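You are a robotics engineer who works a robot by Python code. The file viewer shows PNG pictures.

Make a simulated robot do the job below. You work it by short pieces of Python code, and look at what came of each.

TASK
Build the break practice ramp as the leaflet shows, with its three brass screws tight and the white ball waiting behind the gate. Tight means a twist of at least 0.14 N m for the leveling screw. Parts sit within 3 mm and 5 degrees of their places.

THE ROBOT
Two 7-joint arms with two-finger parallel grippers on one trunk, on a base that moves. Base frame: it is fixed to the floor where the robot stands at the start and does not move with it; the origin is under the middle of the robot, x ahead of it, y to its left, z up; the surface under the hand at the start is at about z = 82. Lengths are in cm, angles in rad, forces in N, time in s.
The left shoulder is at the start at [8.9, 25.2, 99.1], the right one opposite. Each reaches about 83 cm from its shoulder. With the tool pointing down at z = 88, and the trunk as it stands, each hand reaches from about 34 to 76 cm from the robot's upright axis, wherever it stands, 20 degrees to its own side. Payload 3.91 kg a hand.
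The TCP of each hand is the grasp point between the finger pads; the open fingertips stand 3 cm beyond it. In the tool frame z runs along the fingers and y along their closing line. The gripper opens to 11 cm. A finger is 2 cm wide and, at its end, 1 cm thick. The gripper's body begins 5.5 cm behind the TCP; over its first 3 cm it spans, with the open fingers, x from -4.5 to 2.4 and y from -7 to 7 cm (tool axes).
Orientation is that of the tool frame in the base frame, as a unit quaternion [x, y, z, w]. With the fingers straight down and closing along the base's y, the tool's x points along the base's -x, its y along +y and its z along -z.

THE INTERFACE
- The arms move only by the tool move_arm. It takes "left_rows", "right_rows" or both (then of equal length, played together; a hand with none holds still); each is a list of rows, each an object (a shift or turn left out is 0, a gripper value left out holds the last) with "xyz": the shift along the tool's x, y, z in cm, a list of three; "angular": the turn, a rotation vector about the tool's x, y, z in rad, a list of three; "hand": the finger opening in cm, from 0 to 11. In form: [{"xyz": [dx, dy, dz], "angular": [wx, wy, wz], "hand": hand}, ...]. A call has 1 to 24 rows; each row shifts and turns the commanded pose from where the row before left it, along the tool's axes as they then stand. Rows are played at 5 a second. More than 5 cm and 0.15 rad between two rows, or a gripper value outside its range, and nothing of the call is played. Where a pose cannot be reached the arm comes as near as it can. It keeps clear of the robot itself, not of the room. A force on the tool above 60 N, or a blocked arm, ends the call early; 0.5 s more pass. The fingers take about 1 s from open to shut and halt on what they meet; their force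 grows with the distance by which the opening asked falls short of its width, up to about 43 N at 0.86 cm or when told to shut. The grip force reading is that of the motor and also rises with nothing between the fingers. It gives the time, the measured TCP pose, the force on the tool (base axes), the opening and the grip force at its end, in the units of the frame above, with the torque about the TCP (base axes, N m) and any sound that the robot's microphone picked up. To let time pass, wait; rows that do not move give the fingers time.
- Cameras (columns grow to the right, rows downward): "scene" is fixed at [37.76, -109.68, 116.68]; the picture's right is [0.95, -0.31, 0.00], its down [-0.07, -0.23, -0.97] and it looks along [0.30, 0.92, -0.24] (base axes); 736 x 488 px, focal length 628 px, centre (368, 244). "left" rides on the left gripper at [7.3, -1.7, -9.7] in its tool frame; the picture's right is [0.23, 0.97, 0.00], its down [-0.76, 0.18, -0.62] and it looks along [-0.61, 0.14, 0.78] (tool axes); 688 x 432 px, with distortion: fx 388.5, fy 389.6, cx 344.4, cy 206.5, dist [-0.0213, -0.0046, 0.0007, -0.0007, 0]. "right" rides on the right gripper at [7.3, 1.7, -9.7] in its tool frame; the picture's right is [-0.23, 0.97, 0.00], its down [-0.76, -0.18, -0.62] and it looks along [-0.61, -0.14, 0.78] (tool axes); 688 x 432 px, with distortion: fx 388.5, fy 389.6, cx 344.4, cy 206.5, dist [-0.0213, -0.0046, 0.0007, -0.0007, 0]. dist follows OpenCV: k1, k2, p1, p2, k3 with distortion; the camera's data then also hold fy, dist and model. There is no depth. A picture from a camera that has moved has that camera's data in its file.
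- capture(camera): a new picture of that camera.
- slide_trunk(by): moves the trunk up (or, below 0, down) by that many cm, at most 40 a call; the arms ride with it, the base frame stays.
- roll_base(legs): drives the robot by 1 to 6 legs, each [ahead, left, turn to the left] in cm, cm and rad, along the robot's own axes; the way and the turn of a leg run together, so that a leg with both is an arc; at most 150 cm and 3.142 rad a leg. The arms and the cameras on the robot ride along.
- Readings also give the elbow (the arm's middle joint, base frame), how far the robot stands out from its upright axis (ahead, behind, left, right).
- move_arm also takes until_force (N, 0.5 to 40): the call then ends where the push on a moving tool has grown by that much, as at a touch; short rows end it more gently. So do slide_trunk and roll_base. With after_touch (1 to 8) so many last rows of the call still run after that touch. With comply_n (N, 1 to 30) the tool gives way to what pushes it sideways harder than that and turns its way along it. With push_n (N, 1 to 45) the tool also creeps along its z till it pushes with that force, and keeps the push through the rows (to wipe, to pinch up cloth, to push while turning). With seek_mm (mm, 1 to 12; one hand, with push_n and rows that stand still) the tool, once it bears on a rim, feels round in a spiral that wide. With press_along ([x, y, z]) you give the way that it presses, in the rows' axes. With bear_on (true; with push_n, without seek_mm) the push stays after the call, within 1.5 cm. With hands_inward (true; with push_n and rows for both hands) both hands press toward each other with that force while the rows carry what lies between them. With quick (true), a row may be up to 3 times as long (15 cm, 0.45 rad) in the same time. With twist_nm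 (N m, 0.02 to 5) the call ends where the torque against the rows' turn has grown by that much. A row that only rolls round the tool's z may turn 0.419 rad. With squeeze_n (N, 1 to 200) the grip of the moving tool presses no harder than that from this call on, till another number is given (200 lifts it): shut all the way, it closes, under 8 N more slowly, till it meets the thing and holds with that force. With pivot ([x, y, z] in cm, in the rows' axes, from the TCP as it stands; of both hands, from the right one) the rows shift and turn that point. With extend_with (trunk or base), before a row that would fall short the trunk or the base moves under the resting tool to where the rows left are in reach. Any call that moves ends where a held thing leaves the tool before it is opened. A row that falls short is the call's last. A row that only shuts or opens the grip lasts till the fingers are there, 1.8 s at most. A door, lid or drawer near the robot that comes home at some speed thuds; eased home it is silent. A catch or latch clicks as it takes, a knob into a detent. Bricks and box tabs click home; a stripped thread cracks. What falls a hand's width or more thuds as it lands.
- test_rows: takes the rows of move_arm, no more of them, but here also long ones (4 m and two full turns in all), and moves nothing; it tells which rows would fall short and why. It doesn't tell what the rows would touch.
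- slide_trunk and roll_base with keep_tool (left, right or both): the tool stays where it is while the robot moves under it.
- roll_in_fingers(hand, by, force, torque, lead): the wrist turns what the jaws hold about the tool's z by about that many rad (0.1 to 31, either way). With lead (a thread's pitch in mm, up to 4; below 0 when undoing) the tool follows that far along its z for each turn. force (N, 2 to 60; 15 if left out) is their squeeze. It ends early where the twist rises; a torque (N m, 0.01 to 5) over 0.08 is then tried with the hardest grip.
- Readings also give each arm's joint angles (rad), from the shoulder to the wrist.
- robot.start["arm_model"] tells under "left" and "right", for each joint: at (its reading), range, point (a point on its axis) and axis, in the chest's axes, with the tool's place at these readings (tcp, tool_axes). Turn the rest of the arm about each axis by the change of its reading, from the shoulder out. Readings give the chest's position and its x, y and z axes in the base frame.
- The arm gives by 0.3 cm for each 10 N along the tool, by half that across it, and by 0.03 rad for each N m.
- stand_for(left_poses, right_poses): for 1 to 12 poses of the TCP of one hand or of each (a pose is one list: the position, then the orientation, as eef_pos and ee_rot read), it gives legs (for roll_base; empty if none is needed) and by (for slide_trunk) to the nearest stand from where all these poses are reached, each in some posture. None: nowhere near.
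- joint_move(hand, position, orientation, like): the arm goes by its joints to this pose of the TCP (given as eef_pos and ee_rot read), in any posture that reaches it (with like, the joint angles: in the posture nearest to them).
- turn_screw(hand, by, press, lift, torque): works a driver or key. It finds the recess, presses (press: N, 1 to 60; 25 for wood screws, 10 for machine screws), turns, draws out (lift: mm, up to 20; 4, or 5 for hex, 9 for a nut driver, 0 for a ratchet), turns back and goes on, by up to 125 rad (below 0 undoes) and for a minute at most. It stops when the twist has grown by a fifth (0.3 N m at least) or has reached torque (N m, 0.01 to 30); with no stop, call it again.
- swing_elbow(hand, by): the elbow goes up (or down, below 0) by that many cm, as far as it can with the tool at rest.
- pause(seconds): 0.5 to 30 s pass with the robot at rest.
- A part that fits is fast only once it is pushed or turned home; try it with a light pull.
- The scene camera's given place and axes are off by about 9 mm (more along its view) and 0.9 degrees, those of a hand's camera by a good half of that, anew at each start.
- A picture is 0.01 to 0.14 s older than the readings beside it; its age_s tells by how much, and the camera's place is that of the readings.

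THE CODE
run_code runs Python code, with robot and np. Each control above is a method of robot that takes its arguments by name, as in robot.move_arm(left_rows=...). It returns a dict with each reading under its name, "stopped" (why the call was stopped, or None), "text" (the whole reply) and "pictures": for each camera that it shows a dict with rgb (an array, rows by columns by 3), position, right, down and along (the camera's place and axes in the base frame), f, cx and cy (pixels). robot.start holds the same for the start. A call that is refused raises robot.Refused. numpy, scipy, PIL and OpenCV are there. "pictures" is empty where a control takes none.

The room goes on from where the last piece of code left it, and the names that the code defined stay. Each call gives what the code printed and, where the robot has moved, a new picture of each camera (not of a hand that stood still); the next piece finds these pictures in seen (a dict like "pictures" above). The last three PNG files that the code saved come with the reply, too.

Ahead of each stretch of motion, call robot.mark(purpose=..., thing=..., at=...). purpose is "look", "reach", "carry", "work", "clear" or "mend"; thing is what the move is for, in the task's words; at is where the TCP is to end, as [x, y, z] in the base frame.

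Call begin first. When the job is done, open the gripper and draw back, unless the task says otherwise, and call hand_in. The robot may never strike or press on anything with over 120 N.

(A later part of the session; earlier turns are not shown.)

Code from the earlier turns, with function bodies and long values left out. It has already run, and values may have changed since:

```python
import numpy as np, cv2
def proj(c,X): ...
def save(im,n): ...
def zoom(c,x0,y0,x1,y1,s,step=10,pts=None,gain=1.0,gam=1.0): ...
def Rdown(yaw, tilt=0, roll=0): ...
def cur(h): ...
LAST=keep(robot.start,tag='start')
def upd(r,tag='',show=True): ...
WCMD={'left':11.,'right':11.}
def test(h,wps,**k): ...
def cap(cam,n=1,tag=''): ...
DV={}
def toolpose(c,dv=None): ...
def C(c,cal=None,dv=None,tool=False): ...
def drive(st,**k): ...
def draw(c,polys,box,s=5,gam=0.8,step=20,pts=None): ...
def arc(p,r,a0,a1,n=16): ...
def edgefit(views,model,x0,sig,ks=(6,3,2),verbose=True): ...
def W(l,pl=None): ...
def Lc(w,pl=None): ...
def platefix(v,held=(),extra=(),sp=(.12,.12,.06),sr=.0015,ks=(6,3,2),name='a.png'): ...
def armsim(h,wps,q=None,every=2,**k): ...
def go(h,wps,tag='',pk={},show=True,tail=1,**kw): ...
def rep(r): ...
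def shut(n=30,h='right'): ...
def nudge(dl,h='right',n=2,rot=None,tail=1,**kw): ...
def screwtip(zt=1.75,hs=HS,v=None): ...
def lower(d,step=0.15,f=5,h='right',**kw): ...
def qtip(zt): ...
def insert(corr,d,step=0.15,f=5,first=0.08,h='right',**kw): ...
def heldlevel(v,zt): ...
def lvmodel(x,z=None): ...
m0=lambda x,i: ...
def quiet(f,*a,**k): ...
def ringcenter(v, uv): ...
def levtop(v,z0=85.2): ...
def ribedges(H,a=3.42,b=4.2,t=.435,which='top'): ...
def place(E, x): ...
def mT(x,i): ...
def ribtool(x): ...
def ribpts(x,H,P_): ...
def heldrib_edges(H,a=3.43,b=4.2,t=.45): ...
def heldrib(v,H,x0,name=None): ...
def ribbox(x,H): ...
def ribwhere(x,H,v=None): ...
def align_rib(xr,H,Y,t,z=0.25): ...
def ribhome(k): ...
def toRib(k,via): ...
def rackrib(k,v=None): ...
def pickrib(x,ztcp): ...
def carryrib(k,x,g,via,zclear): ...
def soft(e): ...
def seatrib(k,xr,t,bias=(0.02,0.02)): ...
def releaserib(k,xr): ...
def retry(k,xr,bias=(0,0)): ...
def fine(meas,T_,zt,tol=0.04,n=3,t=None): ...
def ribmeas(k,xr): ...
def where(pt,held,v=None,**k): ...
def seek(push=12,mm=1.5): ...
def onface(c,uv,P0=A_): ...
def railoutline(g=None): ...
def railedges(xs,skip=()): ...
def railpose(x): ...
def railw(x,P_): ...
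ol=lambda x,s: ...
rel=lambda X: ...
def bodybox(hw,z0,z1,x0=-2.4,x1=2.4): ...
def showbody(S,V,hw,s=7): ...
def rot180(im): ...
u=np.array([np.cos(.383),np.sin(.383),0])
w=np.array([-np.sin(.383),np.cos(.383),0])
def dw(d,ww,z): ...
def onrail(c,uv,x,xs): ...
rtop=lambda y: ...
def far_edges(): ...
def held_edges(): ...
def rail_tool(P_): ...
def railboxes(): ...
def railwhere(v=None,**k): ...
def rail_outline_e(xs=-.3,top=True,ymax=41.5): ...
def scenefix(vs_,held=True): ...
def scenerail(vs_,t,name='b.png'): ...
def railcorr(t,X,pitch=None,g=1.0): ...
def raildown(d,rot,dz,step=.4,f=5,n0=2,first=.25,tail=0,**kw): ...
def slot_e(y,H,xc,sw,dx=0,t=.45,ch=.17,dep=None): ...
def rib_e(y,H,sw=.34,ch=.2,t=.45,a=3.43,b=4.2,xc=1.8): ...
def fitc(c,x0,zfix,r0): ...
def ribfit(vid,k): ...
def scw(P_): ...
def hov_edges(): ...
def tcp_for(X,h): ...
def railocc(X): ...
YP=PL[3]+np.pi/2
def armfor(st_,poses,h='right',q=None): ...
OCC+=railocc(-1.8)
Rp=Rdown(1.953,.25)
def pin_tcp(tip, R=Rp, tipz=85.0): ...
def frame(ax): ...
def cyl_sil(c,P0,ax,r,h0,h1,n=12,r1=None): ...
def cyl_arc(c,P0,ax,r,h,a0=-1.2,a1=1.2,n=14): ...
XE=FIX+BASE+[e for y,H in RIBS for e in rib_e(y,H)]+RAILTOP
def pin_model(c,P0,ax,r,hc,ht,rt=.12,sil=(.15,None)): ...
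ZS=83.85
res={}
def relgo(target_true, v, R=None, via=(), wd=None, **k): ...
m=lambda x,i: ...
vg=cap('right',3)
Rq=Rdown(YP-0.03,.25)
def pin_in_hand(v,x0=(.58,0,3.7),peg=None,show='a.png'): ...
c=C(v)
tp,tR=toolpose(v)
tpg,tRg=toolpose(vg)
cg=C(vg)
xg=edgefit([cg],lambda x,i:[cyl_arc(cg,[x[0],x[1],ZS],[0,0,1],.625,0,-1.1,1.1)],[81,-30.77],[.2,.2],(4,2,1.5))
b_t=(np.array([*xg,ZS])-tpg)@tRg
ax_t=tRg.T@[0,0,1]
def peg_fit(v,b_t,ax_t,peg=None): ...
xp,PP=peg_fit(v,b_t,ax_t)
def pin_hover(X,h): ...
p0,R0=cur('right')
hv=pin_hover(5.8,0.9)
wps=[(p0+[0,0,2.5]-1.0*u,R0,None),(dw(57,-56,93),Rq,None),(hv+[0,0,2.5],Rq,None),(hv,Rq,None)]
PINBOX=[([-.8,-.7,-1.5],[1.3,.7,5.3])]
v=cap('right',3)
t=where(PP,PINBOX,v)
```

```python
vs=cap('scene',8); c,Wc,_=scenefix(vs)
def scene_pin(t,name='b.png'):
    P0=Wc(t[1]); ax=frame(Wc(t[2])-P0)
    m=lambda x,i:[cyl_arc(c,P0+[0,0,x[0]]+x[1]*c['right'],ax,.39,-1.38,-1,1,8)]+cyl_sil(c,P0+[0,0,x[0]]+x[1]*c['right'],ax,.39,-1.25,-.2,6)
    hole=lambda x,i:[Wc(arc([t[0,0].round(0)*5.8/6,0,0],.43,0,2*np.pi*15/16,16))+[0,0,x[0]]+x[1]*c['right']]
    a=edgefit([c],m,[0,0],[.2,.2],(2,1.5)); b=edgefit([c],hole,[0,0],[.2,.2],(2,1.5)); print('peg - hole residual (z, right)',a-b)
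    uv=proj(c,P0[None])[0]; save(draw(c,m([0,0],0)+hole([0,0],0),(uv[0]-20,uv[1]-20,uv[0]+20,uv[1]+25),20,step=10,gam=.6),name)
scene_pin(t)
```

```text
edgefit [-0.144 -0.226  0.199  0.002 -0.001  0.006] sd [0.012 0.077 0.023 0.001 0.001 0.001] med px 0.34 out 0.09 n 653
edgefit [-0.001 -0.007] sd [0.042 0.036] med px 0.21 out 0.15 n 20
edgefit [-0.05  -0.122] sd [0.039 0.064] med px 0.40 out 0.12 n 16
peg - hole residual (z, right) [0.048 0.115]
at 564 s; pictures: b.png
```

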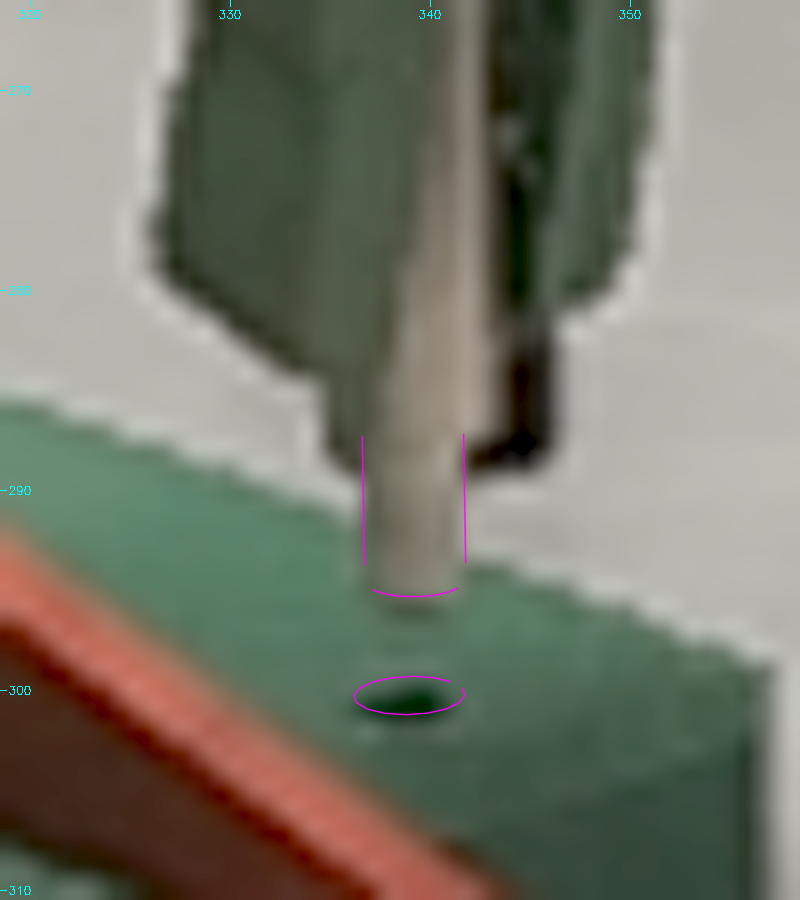

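```python
nudge([-0.06,0.01,-0.62],n=2,tail=2)
t=where(PP,PINBOX,name=None)
```

```text
t=564.6 stopped=None
 right p=[ 63.48 -21.87  89.62] ypr=[1.974 0.248 0.003] w=1.21 g=22.3 F=[0.2, 0.2, -0.5] T=[-0.01, -0.01, 0.01]
  > right_mean force: [0.31, 0.32, 0.24]
local [[5.801 0.025 0.285]
 [5.813 0.024 1.662]
 [5.859 0.02  6.662]] dv [ 0.096  0.103 -0.076] ypr [1.534 0.249 0.006]
at 565 s; pictures: scene, right
```

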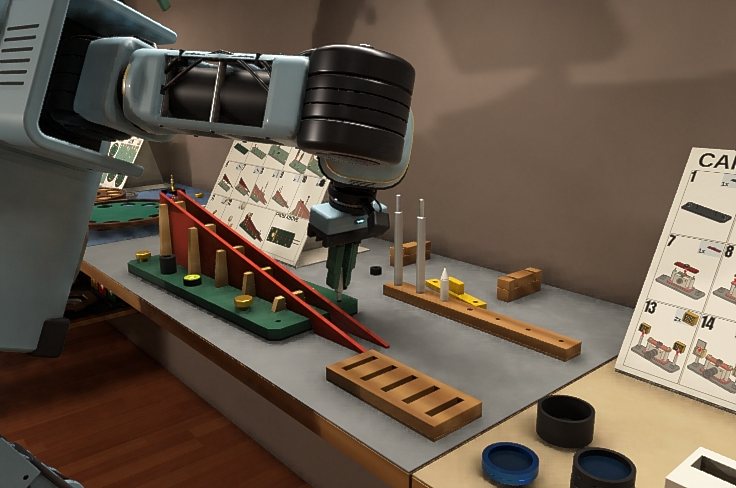

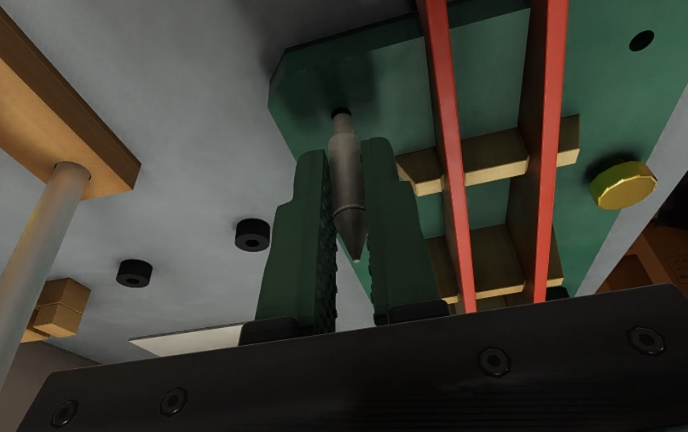

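```python
insert([0,-0.02],1.9,step=.15,f=5)
t=where(PP,PINBOX,name=None)
save(zoom(LAST['right'],300,80,400,280,5,step=10,gam=.6),'a.png')
```

```text
t=567.9 stopped=stopped in row 14 (right hand): the force on the tool changed by as much as was asked; the commanded pose now lies on the row's line, as far along as the tool got
 right p=[ 63.55 -21.82  88.08] ypr=[1.974 0.249 0.001] w=1.21 g=21.7 F=[0.1, -0.3, 1.6] T=[0.05, 0.0, 0.02]
local [[ 5.852 -0.014 -1.323]
 [ 5.862 -0.016  0.055]
 [ 5.897 -0.025  5.055]] dv [ 0.081  0.031 -0.144] ypr [1.535 0.25  0.004]
at 568 s; pictures: scene, right, a.png
```

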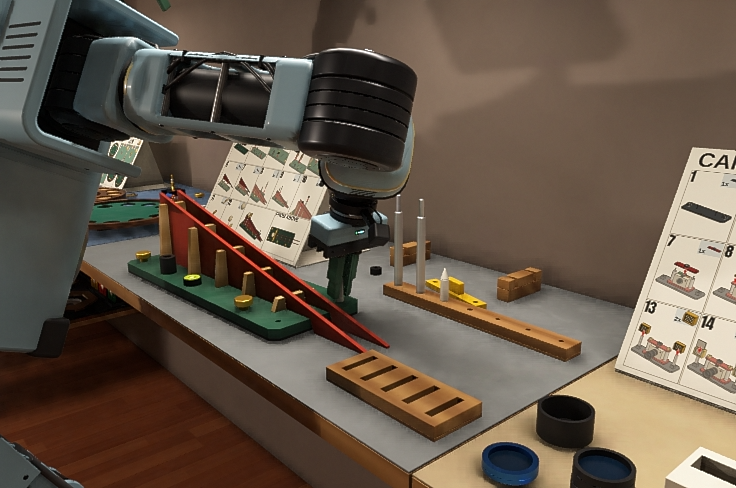

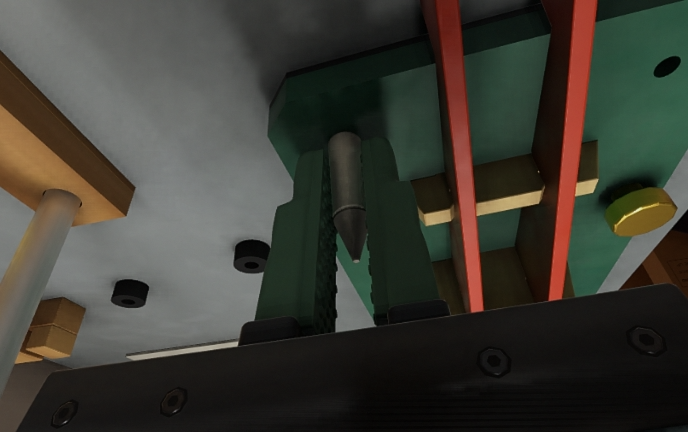

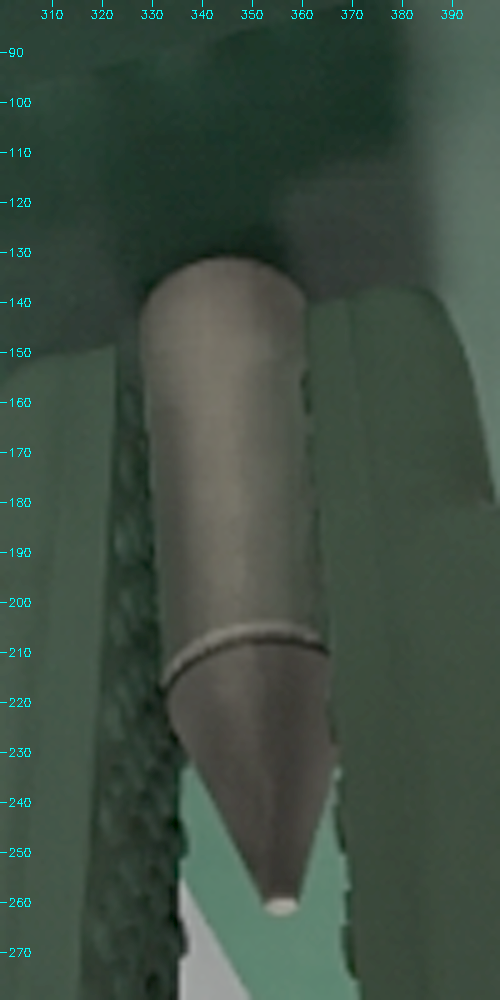

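```python
robot.mark(purpose='work',thing='first white pin',at=[float(a) for a in cur('right')[0]])
upd(robot.move_arm(right_rows=[{'xyz':[0,0,0]}]*2,push_n=10,press_along=list(map(float,cur('right')[1].T@[0,0,-1]))))
t=where(PP,PINBOX,name=None)
p0,R0=cur('right')
robot.mark(purpose='clear',thing='first white pin',at=[float(p0[0]),float(p0[1]),94.5])
upd(robot.move_arm(right_rows=[{'hand':2.8}])); WCMD['right']=2.8
xA=res['A'][0]; gA=np.array([xA[0],xA[1],86.0])-1.7*Rp[:,2]
robot.mark(purpose='reach',thing='second white pin',at=[float(a) for a in gA])
p0,R0=cur('right')
wps=[(p0+[0,0,6.5],R0,2.8),(dw(55.5,-54,95.5),Rp,3.2),(gA+[0,0,7.5]-0.6*w,Rp,3.2),(gA+[0,0,5.5],Rp,3.2)]
go('right',wps,pk=dict(v=3.4,rnd=2),tail=1)
v=cap('right',3); quiet(platefix,v,(),extra=XE,name=None); c=C(v)
m=lambda x,i:pin_model(c,[x[0],x[1],ZS],[0,0,1],.625,3.52,5.05)
x=edgefit([c],m,xA[:2],[.2,.2],(4,2,1.5)); print(DV[v['id']])
save(draw(c,m(x,0),(260,20,440,250),4,step=10,gam=.7),'a.png')
```

```text
t=568.5 stopped=None
 right p=[ 63.55 -21.83  88.06] ypr=[1.974 0.249 0.001] w=1.21 g=22.1 F=[-1.0, -2.0, 12.5] T=[-0.07, 0.08, -0.02]
  > right_mean force: [-0.25, -1.64, 7.52]
local [[ 5.853 -0.014 -1.337]
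 [ 5.862 -0.017  0.041]
 [ 5.894 -0.026  5.041]] dv [ 0.079  0.039 -0.138] ypr [1.535 0.25  0.003]
t=569.9 stopped=None
 right p=[ 63.59 -21.84  88.08] ypr=[1.973 0.253 0.006] w=2.79 g=0.1 F=[0.2, 0.8, 0.1] T=[0.03, 0.01, -0.01]
  > right_mean force: [0.18, 0.15, -0.01]
t=572.5 stopped=None
 right p=[ 79.29 -26.27  92.7 ] ypr=[ 1.956  0.246 -0.006] w=3.21 g=0.0 F=[-0.1, -0.3, 0.1] T=[0.01, 0.0, -0.02]
  q [1.672, 1.382, -1.361, 1.642, 1.726, -1.361, -1.133] elbow [58.82, -51.73, 114.49]
edgefit [ 78.976 -25.927] sd [0.005 0.008] med px 0.30 out 0.01 n 74
[-0.061  0.108 -0.14   0.    -0.002 -0.   ]
at 572 s; pictures: scene, right, a.png
```

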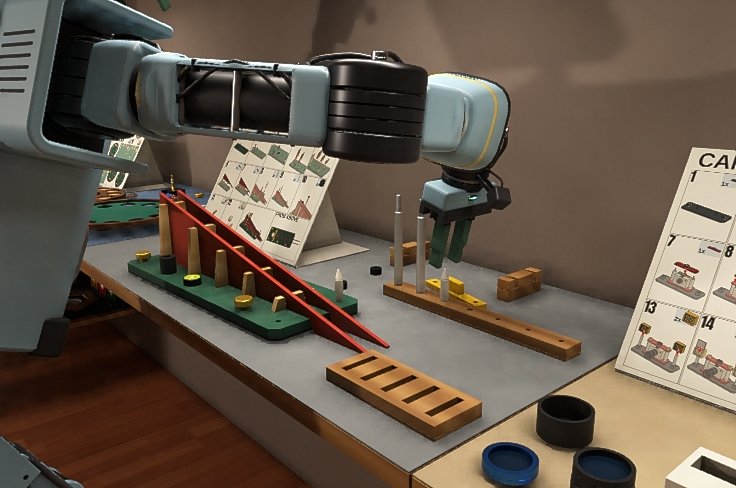

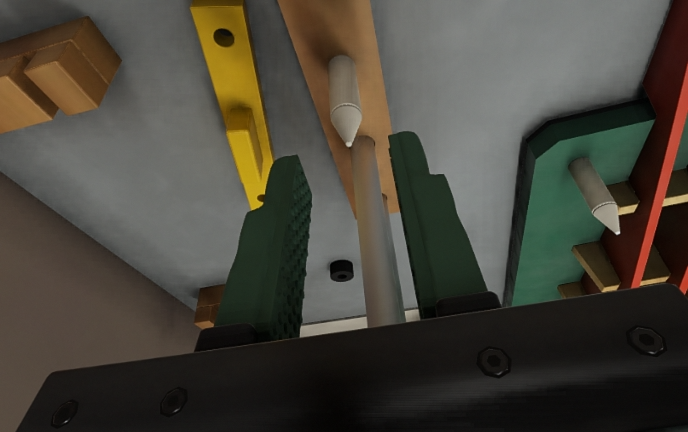

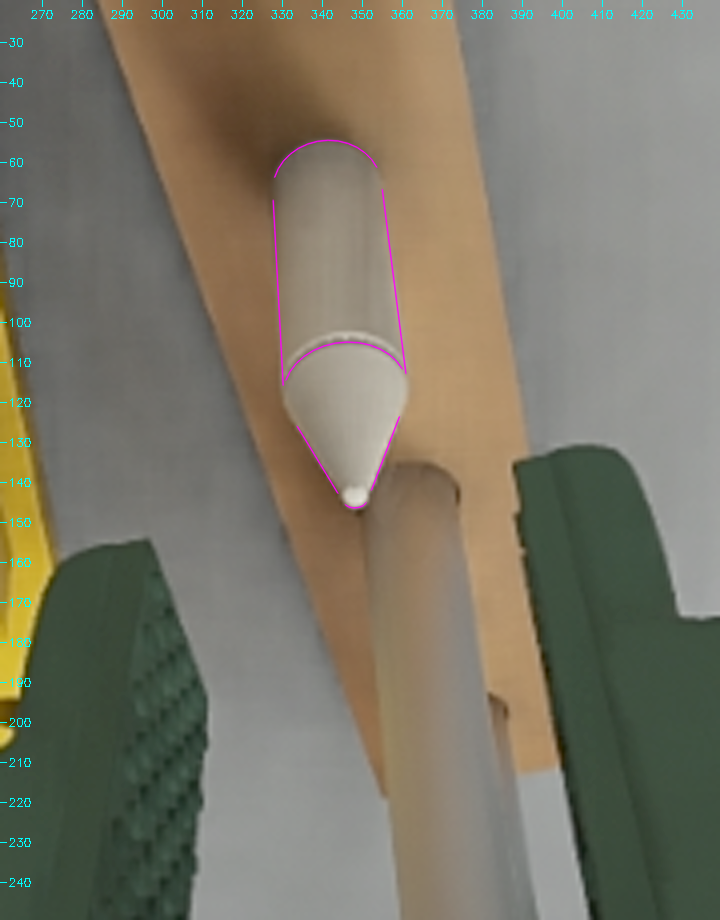

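```python
VA_hover=v
gA=np.array([x[0],x[1],86.0])-1.7*Rp[:,2]
relgo(gA,v,Rp,via=[gA+[0,0,2.5]],pk=dict(v=1.8),tail=1)
v1=cap('right',3); quiet(platefix,v1,(),extra=XE,name=None); c=C(v1); tp,tR=toolpose(v1)
m=lambda x,i:pin_model(c,[x[0],x[1],ZS],[0,0,1],.625,3.52,5.05)
x=edgefit([c],m,x,[.2,.2],(4,2,1.5)); pt=(np.array([[*x,ZS],[*x,86]])-tp)@tR; print(DV[v1['id']],'pin in tool',pt)
if abs(pt[1,1])<.2 and abs(pt[1,0])<.4:
    shut(25); vg=cap('right',3)
    robot.mark(purpose='carry',thing='second white pin',at=[float(a) for a in pin_hover(-5.8,-1.38)])
    p0,R0=cur('right')
    go('right',[(p0+[0,0,2.6],R0,None),(p0+[0,0,5.5]-1.5*u-1.0*w,R0,None),(dw(55,-56,95.5),Rq,None)],pk=dict(v=2.6,rnd=1.5),tail=0)
    v=cap('right',3)
    quiet(platefix,vg,(),extra=XE,name=None); tpg,tRg=toolpose(vg); cg=C(vg)
    xg=edgefit([cg],lambda x,i:[cyl_arc(cg,[x[0],x[1],ZS-.04],[0,0,1],.625,0,-1.1,1.1)],x,[.2,.2],(4,2,1.5))
    b_t=(np.array([*xg,ZS-.04])-tpg)@tRg; ax_t=tRg.T@[0,0,1]; print(b_t,ax_t)
    xp,PP=peg_fit(v,b_t,ax_t,peg=(.396,1.378)); print(PP)
```

```text
t=573.8 stopped=None
 right p=[ 79.25 -26.65  87.6 ] ypr=[1.952 0.25  0.002] w=3.21 g=0.1 F=[0.2, -0.1, -0.4] T=[-0.02, -0.01, -0.02]
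  q [1.576, 1.36, -1.391, 1.602, 1.716, -1.246, -1.175] elbow [59.09, -51.27, 113.4]
edgefit [ 79.093 -26.034] sd [0.005 0.009] med px 0.48 out 0.07 n 74
[ 0.019  0.083  0.05   0.     0.001 -0.   ] pin in tool [[ 0.4   -0.046  3.82 ]
 [-0.134 -0.04   1.738]]
t=575.2 stopped=None
 right p=[ 79.25 -26.65  87.6 ] ypr=[1.952 0.25  0.002] w=1.23 g=24.5 F=[-0.1, 0.7, -0.2] T=[-0.03, -0.02, -0.01]
  > right_mean force: [0.02, -0.08, -0.04]
t=577.0 stopped=None
 right p=[ 71.72 -31.49  95.56] ypr=[1.978 0.254 0.001] w=1.22 g=24.3 F=[0.2, -0.8, -0.5] T=[0.0, -0.04, 0.04]
  q [1.607, 1.662, -1.297, 1.951, 1.792, -1.349, -1.121] elbow [52.44, -57.64, 117.4]
edgefit [ 79.023 -26.035] sd [0.014 0.011] med px 0.04 out 0.00 n 14
[0.393 0.023 3.861] [-0.248  0.003 -0.969]
edgefit [ 0.017 -0.031  0.003  0.     0.396  1.377  0.073] sd [0.008 0.007 0.004 0.004 0.002 0.005 0.023] med px 0.19 out 0.04 n 46
[[ 0.747 -0.013  5.196]
 [ 0.41  -0.009  3.861]
 [-0.817  0.007 -0.986]]
at 577 s; pictures: scene, right, c.png
```

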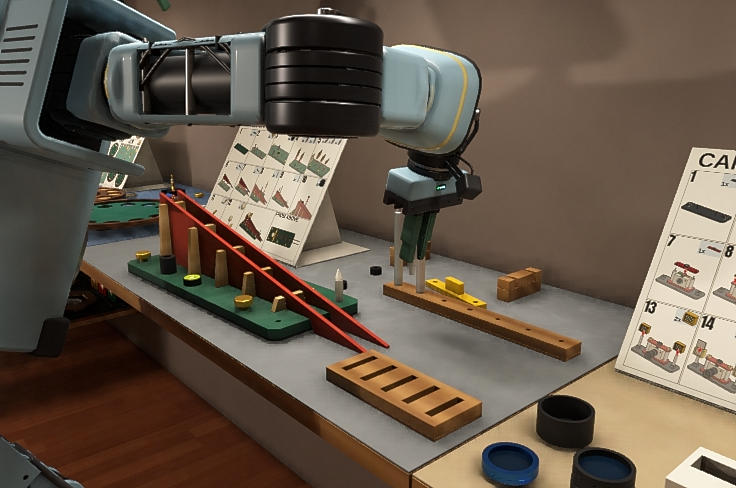

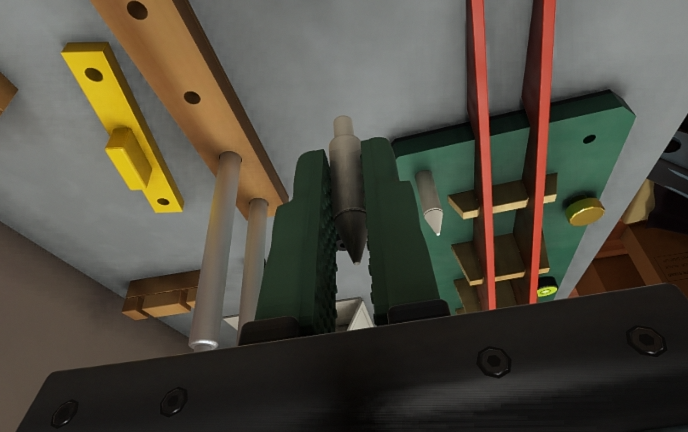

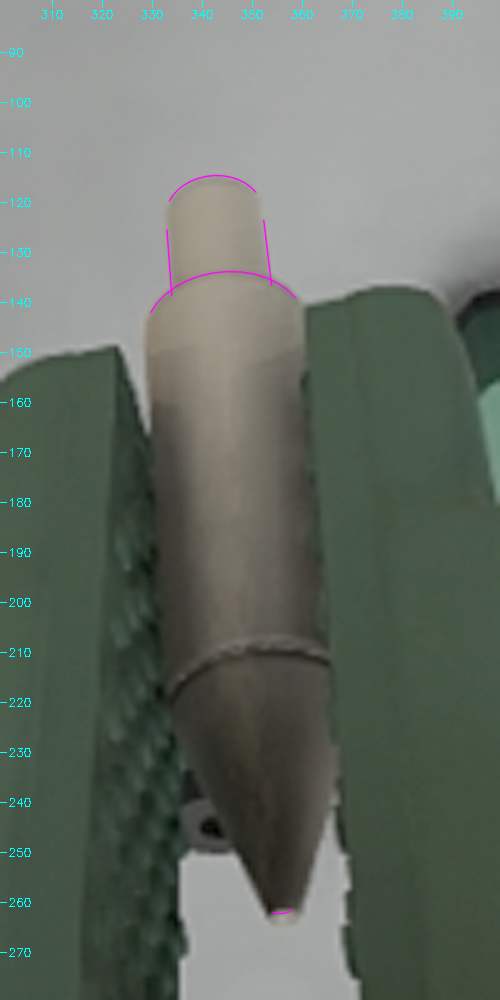

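```python
drive((7,-16,0.6))
p0,R0=cur('right'); hv=pin_hover(-5.8,0.9)
wps=[(hv+[0,0,4.0]+W([1,-2,0])-W([0,0,0]),Rq,None),(hv+[0,0,1.5],Rq,None),(hv,Rq,None)]
print(Lc(p0)); test('right',wps,v=3,rnd=2)
go('right',wps,pk=dict(v=3.0,rnd=1.5),tail=2)
OCC.append(([5.2,-.6,0],[6.4,.6,4.5]))
v=cap('right',3); t=where(PP,PINBOX,v)
```

```text
t=578.6 stopped=None
 right p=[ 64.64 -34.56  95.59] ypr=[1.978 0.249 0.001] w=1.22 g=24.8 F=[-0.3, -0.1, -0.3] T=[0.0, 0.01, -0.01]
base [  7.69  -16.1     0.599]
[  1.319 -12.489  11.59 ]
8 rows: every row is in reach
t=580.7 stopped=None
 right p=[ 53.05 -27.04  90.09] ypr=[1.978 0.249 0.001] w=1.22 g=24.2 F=[-0.4, 0.3, 0.1] T=[0.02, 0.01, -0.03]
  > right_mean force: [-0.12, -0.07, 0.23]
  q [1.456, 1.602, -1.356, 2.361, 1.504, -1.136, -0.644] elbow [46.46, -60.04, 116.19]
local [[-5.96  -0.105  0.639]
 [-5.965 -0.107  2.016]
 [-5.985 -0.115  7.016]] dv [-0.058  0.076 -0.231] ypr [ 1.538  0.25  -0.001]
at 581 s; pictures: scene, right, left, a.png
```

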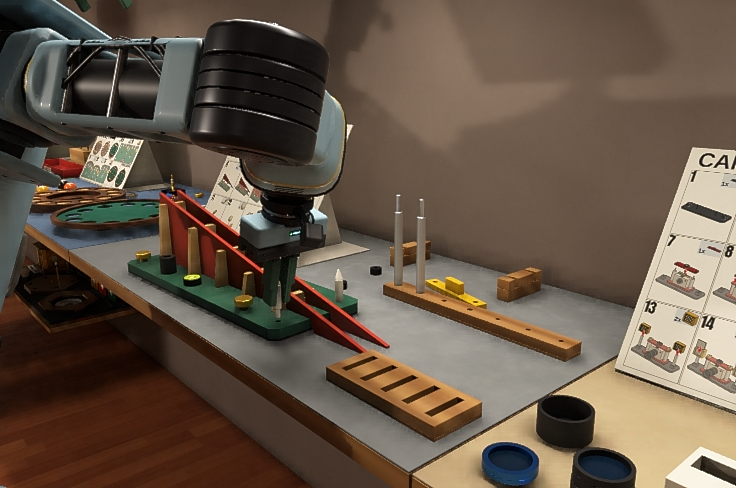

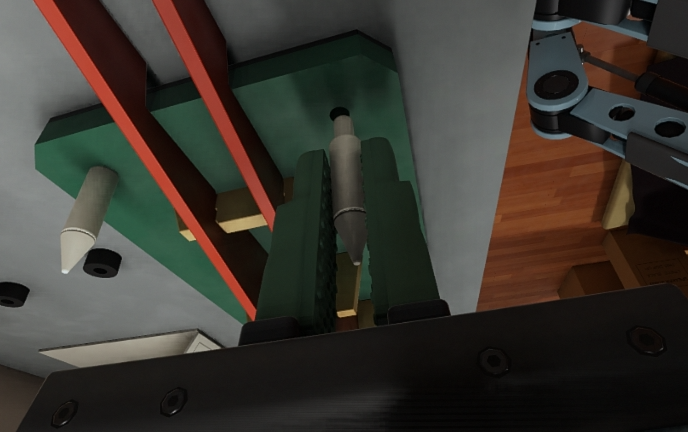

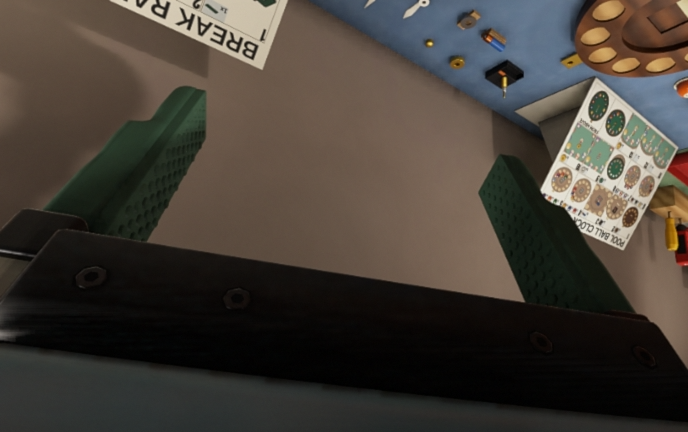

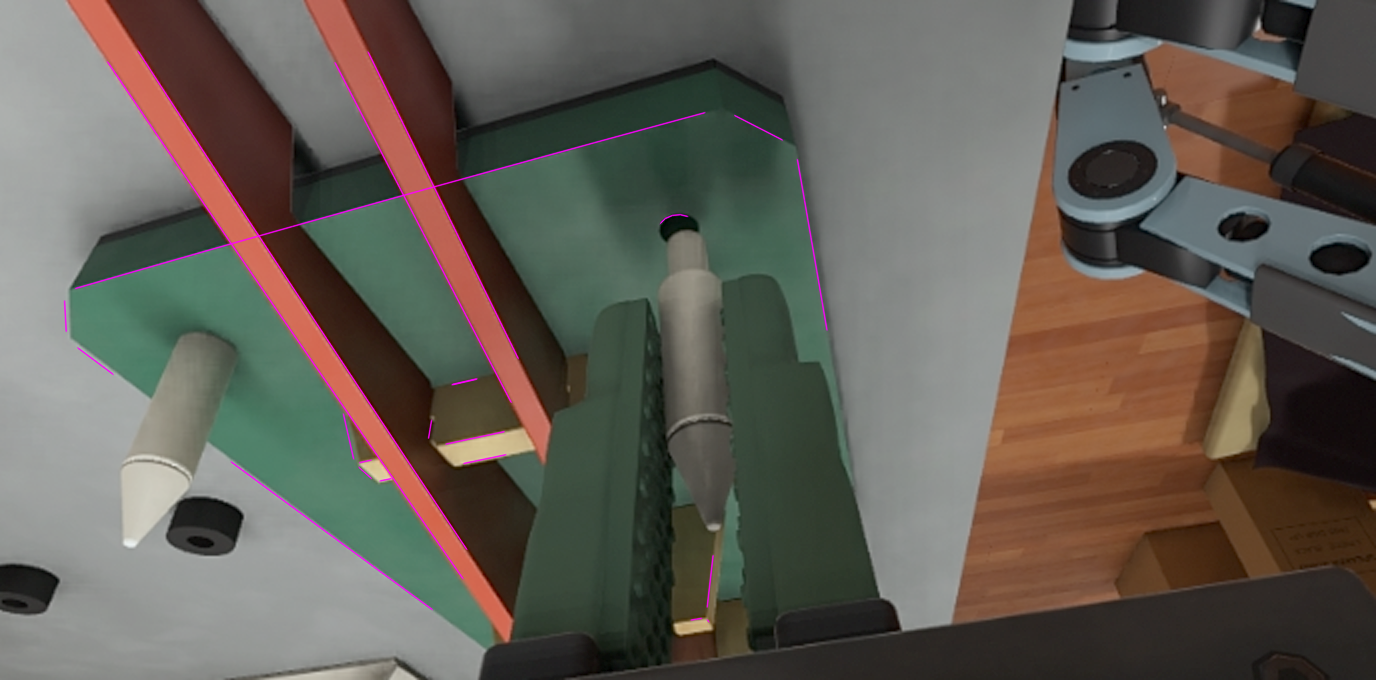

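```python
nudge([0.13,0.09,-0.33],n=1,tail=2)
v=cap('right',3); t=where(PP,PINBOX,v,name=None); c=C(v)
def holefit(c,X,Y,z,r,a=1.5):
    m=lambda x,i:[cyl_arc(c,W([x[0],x[1],z]),[0,0,1],r,0,-a,a,16)]
    x=edgefit([c],m,[X,Y],[.1,.1],(3,2,1.5)); return x,m(x,0)
xh,Eh=holefit(c,-5.8,0,0,.425)
save(draw(c,Eh,(315,90,375,150),14,step=10,gam=.6),'a.png')
```

```text
t=581.4 stopped=None
 right p=[ 53.03 -26.96  89.83] ypr=[1.978 0.249 0.001] w=1.22 g=24.4 F=[0.1, 0.5, -0.5] T=[-0.01, -0.01, 0.02]
  > right_mean force: [0.06, 0.17, -0.14]
local [[-5.879  0.022  0.383]
 [-5.884  0.019  1.759]
 [-5.904  0.009  6.759]] dv [-0.018  0.143 -0.228] ypr [ 1.538  0.25  -0.001]
edgefit [-5.831 -0.003] sd [0.011 0.012] med px 0.14 out 0.00 n 16
at 581 s; pictures: scene, a.png
```

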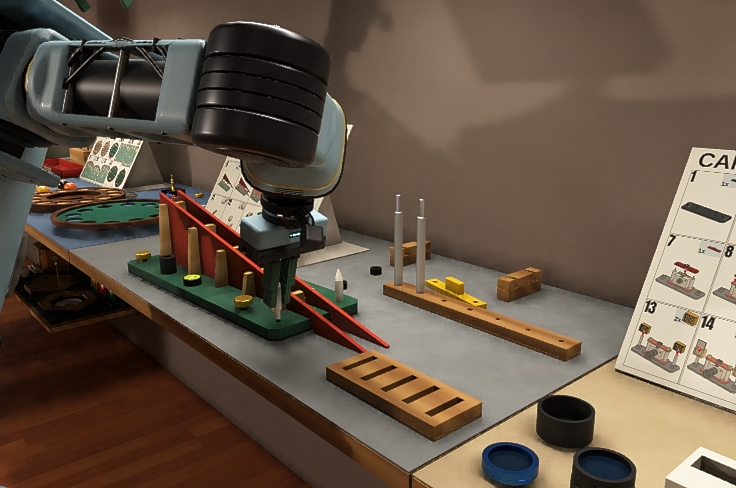

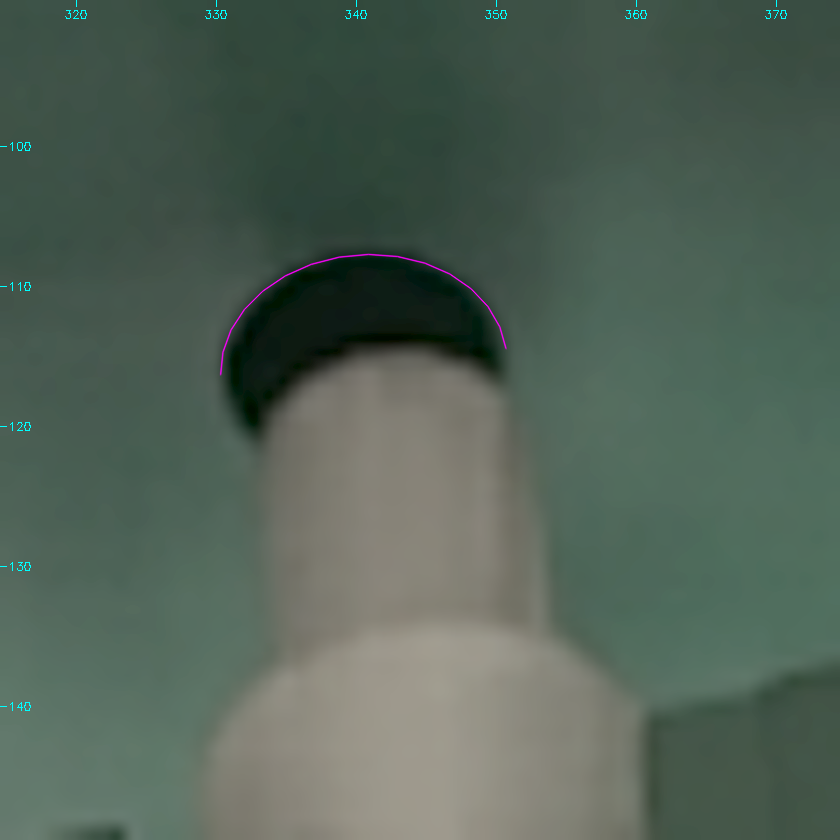

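```python
insert([0.05,-0.02],2.0,step=.15,f=5)
t=where(PP,PINBOX,name=None)
```

```text
t=583.0 stopped=stopped in row 5 (right hand): the force on the tool changed by as much as was asked; the commanded pose now lies on the row's line, as far along as the tool got
 right p=[ 53.16 -26.84  89.41] ypr=[1.978 0.246 0.001] w=1.22 g=23.6 F=[-0.8, -0.9, 0.0] T=[-0.02, 0.03, -0.01]
local [[-5.73   0.031 -0.04 ]
 [-5.736  0.031  1.337]
 [-5.755  0.03   6.337]] dv [-0.021  0.103 -0.229] ypr [ 1.538  0.248 -0.001]
at 583 s; pictures: scene, right
```

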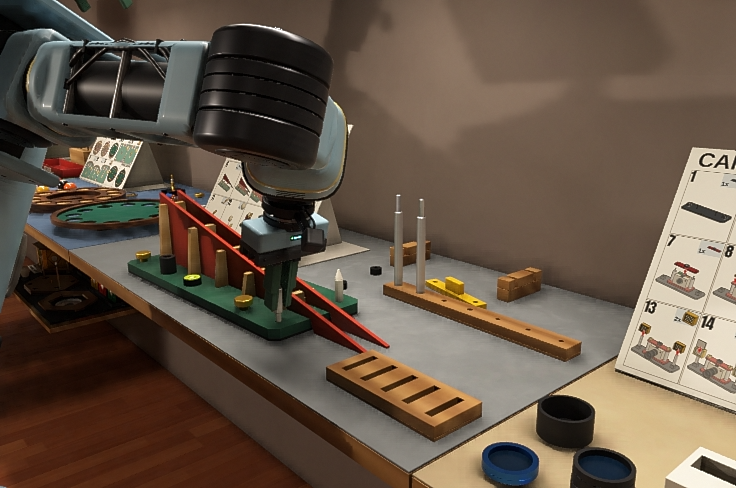

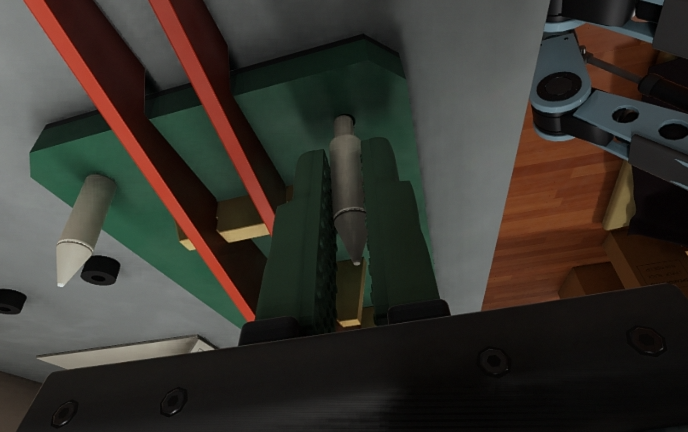

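```python
def seekv(push=10,mm=1.5): 
    return upd(robot.move_arm(right_rows=[{'xyz':[0,0,0]}]*2,push_n=push,seek_mm=mm,press_along=list(map(float,cur('right')[1].T@[0,0,-1]))))
robot.mark(purpose='work',thing='second white pin',at=[53.1,-26.9,88.1])
seekv(10,1.5)
v=cap('right',3); t=where(PP,PINBOX,v,name=None)
save(zoom(v,300,80,400,280,5,step=10,gam=.6),'a.png')
```

```text
t=586.2 stopped=stopped in row 2 (right hand): it sank and bears again, or is held from two sides; the commanded pose is now the measured one
 right p=[ 53.22 -26.91  87.97] ypr=[1.977 0.257 0.011] w=1.22 g=24.4 F=[-0.8, -0.7, -0.4] T=[-0.02, 0.01, -0.02]
  > right_mean force: [-1.66, -0.86, 5.17]
  > the right tool went since the first touch: [0.0, -0.04, -1.33]
local [[-5.777  0.046 -1.385]
 [-5.77   0.031 -0.008]
 [-5.744 -0.026  4.992]] dv [-0.062  0.134 -0.14 ] ypr [1.536 0.259 0.009]
at 586 s; pictures: scene, right, a.png
```

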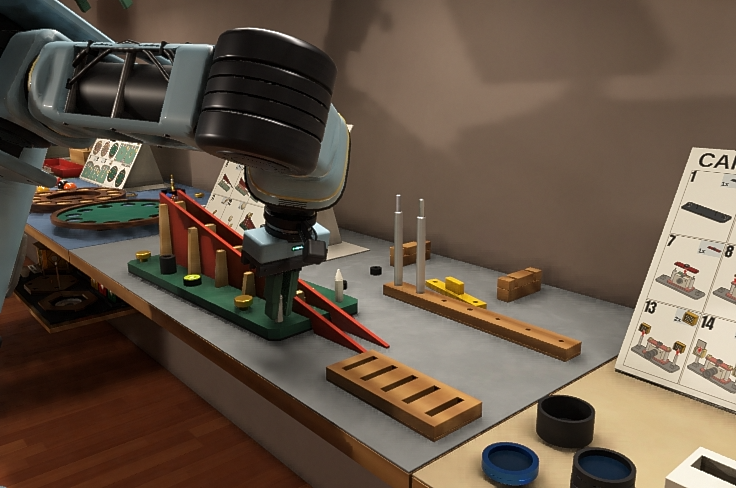

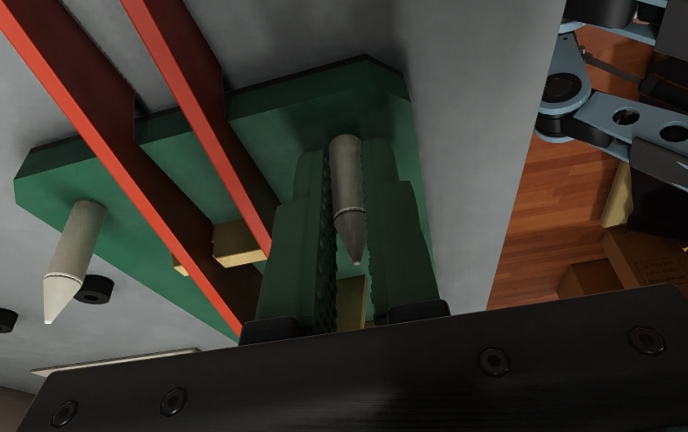

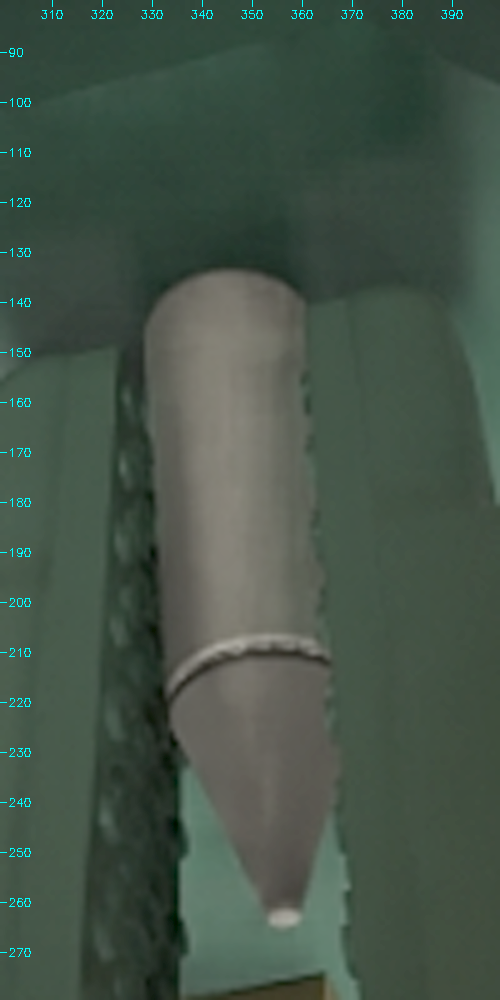

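```python
p0,R0=cur('right')
robot.mark(purpose='clear',thing='second white pin',at=[float(p0[0]),float(p0[1]),94.5])
upd(robot.move_arm(right_rows=[{'hand':2.8}])); WCMD['right']=2.8
OCC.append(([-6.4,-.6,0],[-5.2,.6,4.5]))
postB=np.array([77.04,-21.21,99.06]); postA=np.array([75.14,-16.38,99.06]); Rv=Rdown(1.97)
robot.mark(purpose='reach',thing='first steel post',at=[77.04,-21.21,95])
p0,R0=cur('right')
wps=[(p0+[0,0,6.8],R0,2.8),(dw(56,-49,104.5),Rdown(1.97,.05),3.4),(postB+[0,0,5.5],Rv,3.4),(postB+[0,0,3.9],Rv,3.4)]
test('right',wps); armsim('right',wps)
go('right',wps,pk=dict(v=3.8,rnd=2.5),tail=1)
v=cap('right',3); vs=cap('scene',6); quiet(platefix,v,(),extra=XE,name='b.png'); c=C(v); print(DV[v['id']])
save(zoom(v,230,0,460,330,4,step=20,gam=.7,pts=proj(c,np.array([postA,postB,[*postB[:2],83.85]]))),'a.png')
save(zoom(vs,380,180,450,310,8,step=10,gam=.7),'c.png')
```

```text
t=587.0 stopped=None
 right p=[ 53.21 -26.91  87.97] ypr=[1.977 0.257 0.011] w=2.79 g=0.0 F=[-0.2, 0.0, 0.2] T=[0.04, 0.03, -0.03]
  > right_mean force: [0.26, 0.0, 0.0]
11 rows: every row is in reach
[ 53.2 -26.9  89.5] elbow [ 46.7 -59.8 115.8] [ 1.44  1.59 -1.35  2.34  1.52 -1.13 -0.66] 0.0
[ 54.8 -26.7  95.4] elbow [ 46.7 -59.9 116.5] [ 1.55  1.59 -1.23  2.33  1.67 -1.3  -0.67] 0.0
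[ 61.1 -25.8  99.3] elbow [ 50.1 -56.7 115.3] [ 1.64  1.45 -1.15  2.11  1.68 -1.54 -0.71] 0.0
[ 67.7 -24.9 103. ] elbow [ 53.6 -52.4 114.8] [ 1.74  1.28 -1.11  1.85  1.63 -1.75 -0.8 ] 0.0
[ 74.4 -22.5 104.5] elbow [ 56.8 -46.6 114.8] [ 1.83  1.08 -1.13  1.54  1.5  -1.86 -0.94] 0.0
[ 77.  -21.2 103. ] elbow [ 57.7 -44.1 114.4] [ 1.83  1.   -1.15  1.4   1.43 -1.83 -1.  ] 0.0
t=589.9 stopped=None
 right p=[ 77.03 -21.07 102.88] ypr=[ 1.975 -0.002  0.003] w=3.41 g=0.1 F=[-0.1, 0.4, -0.2] T=[0.01, 0.03, -0.05]
  q [1.836, 0.997, -1.157, 1.403, 1.436, -1.836, -1.004] elbow [57.81, -43.97, 114.12]
[ 0.068  0.057 -0.164 -0.     0.001  0.   ]
at 590 s; pictures: scene, right, b.png, a.png, c.png
```

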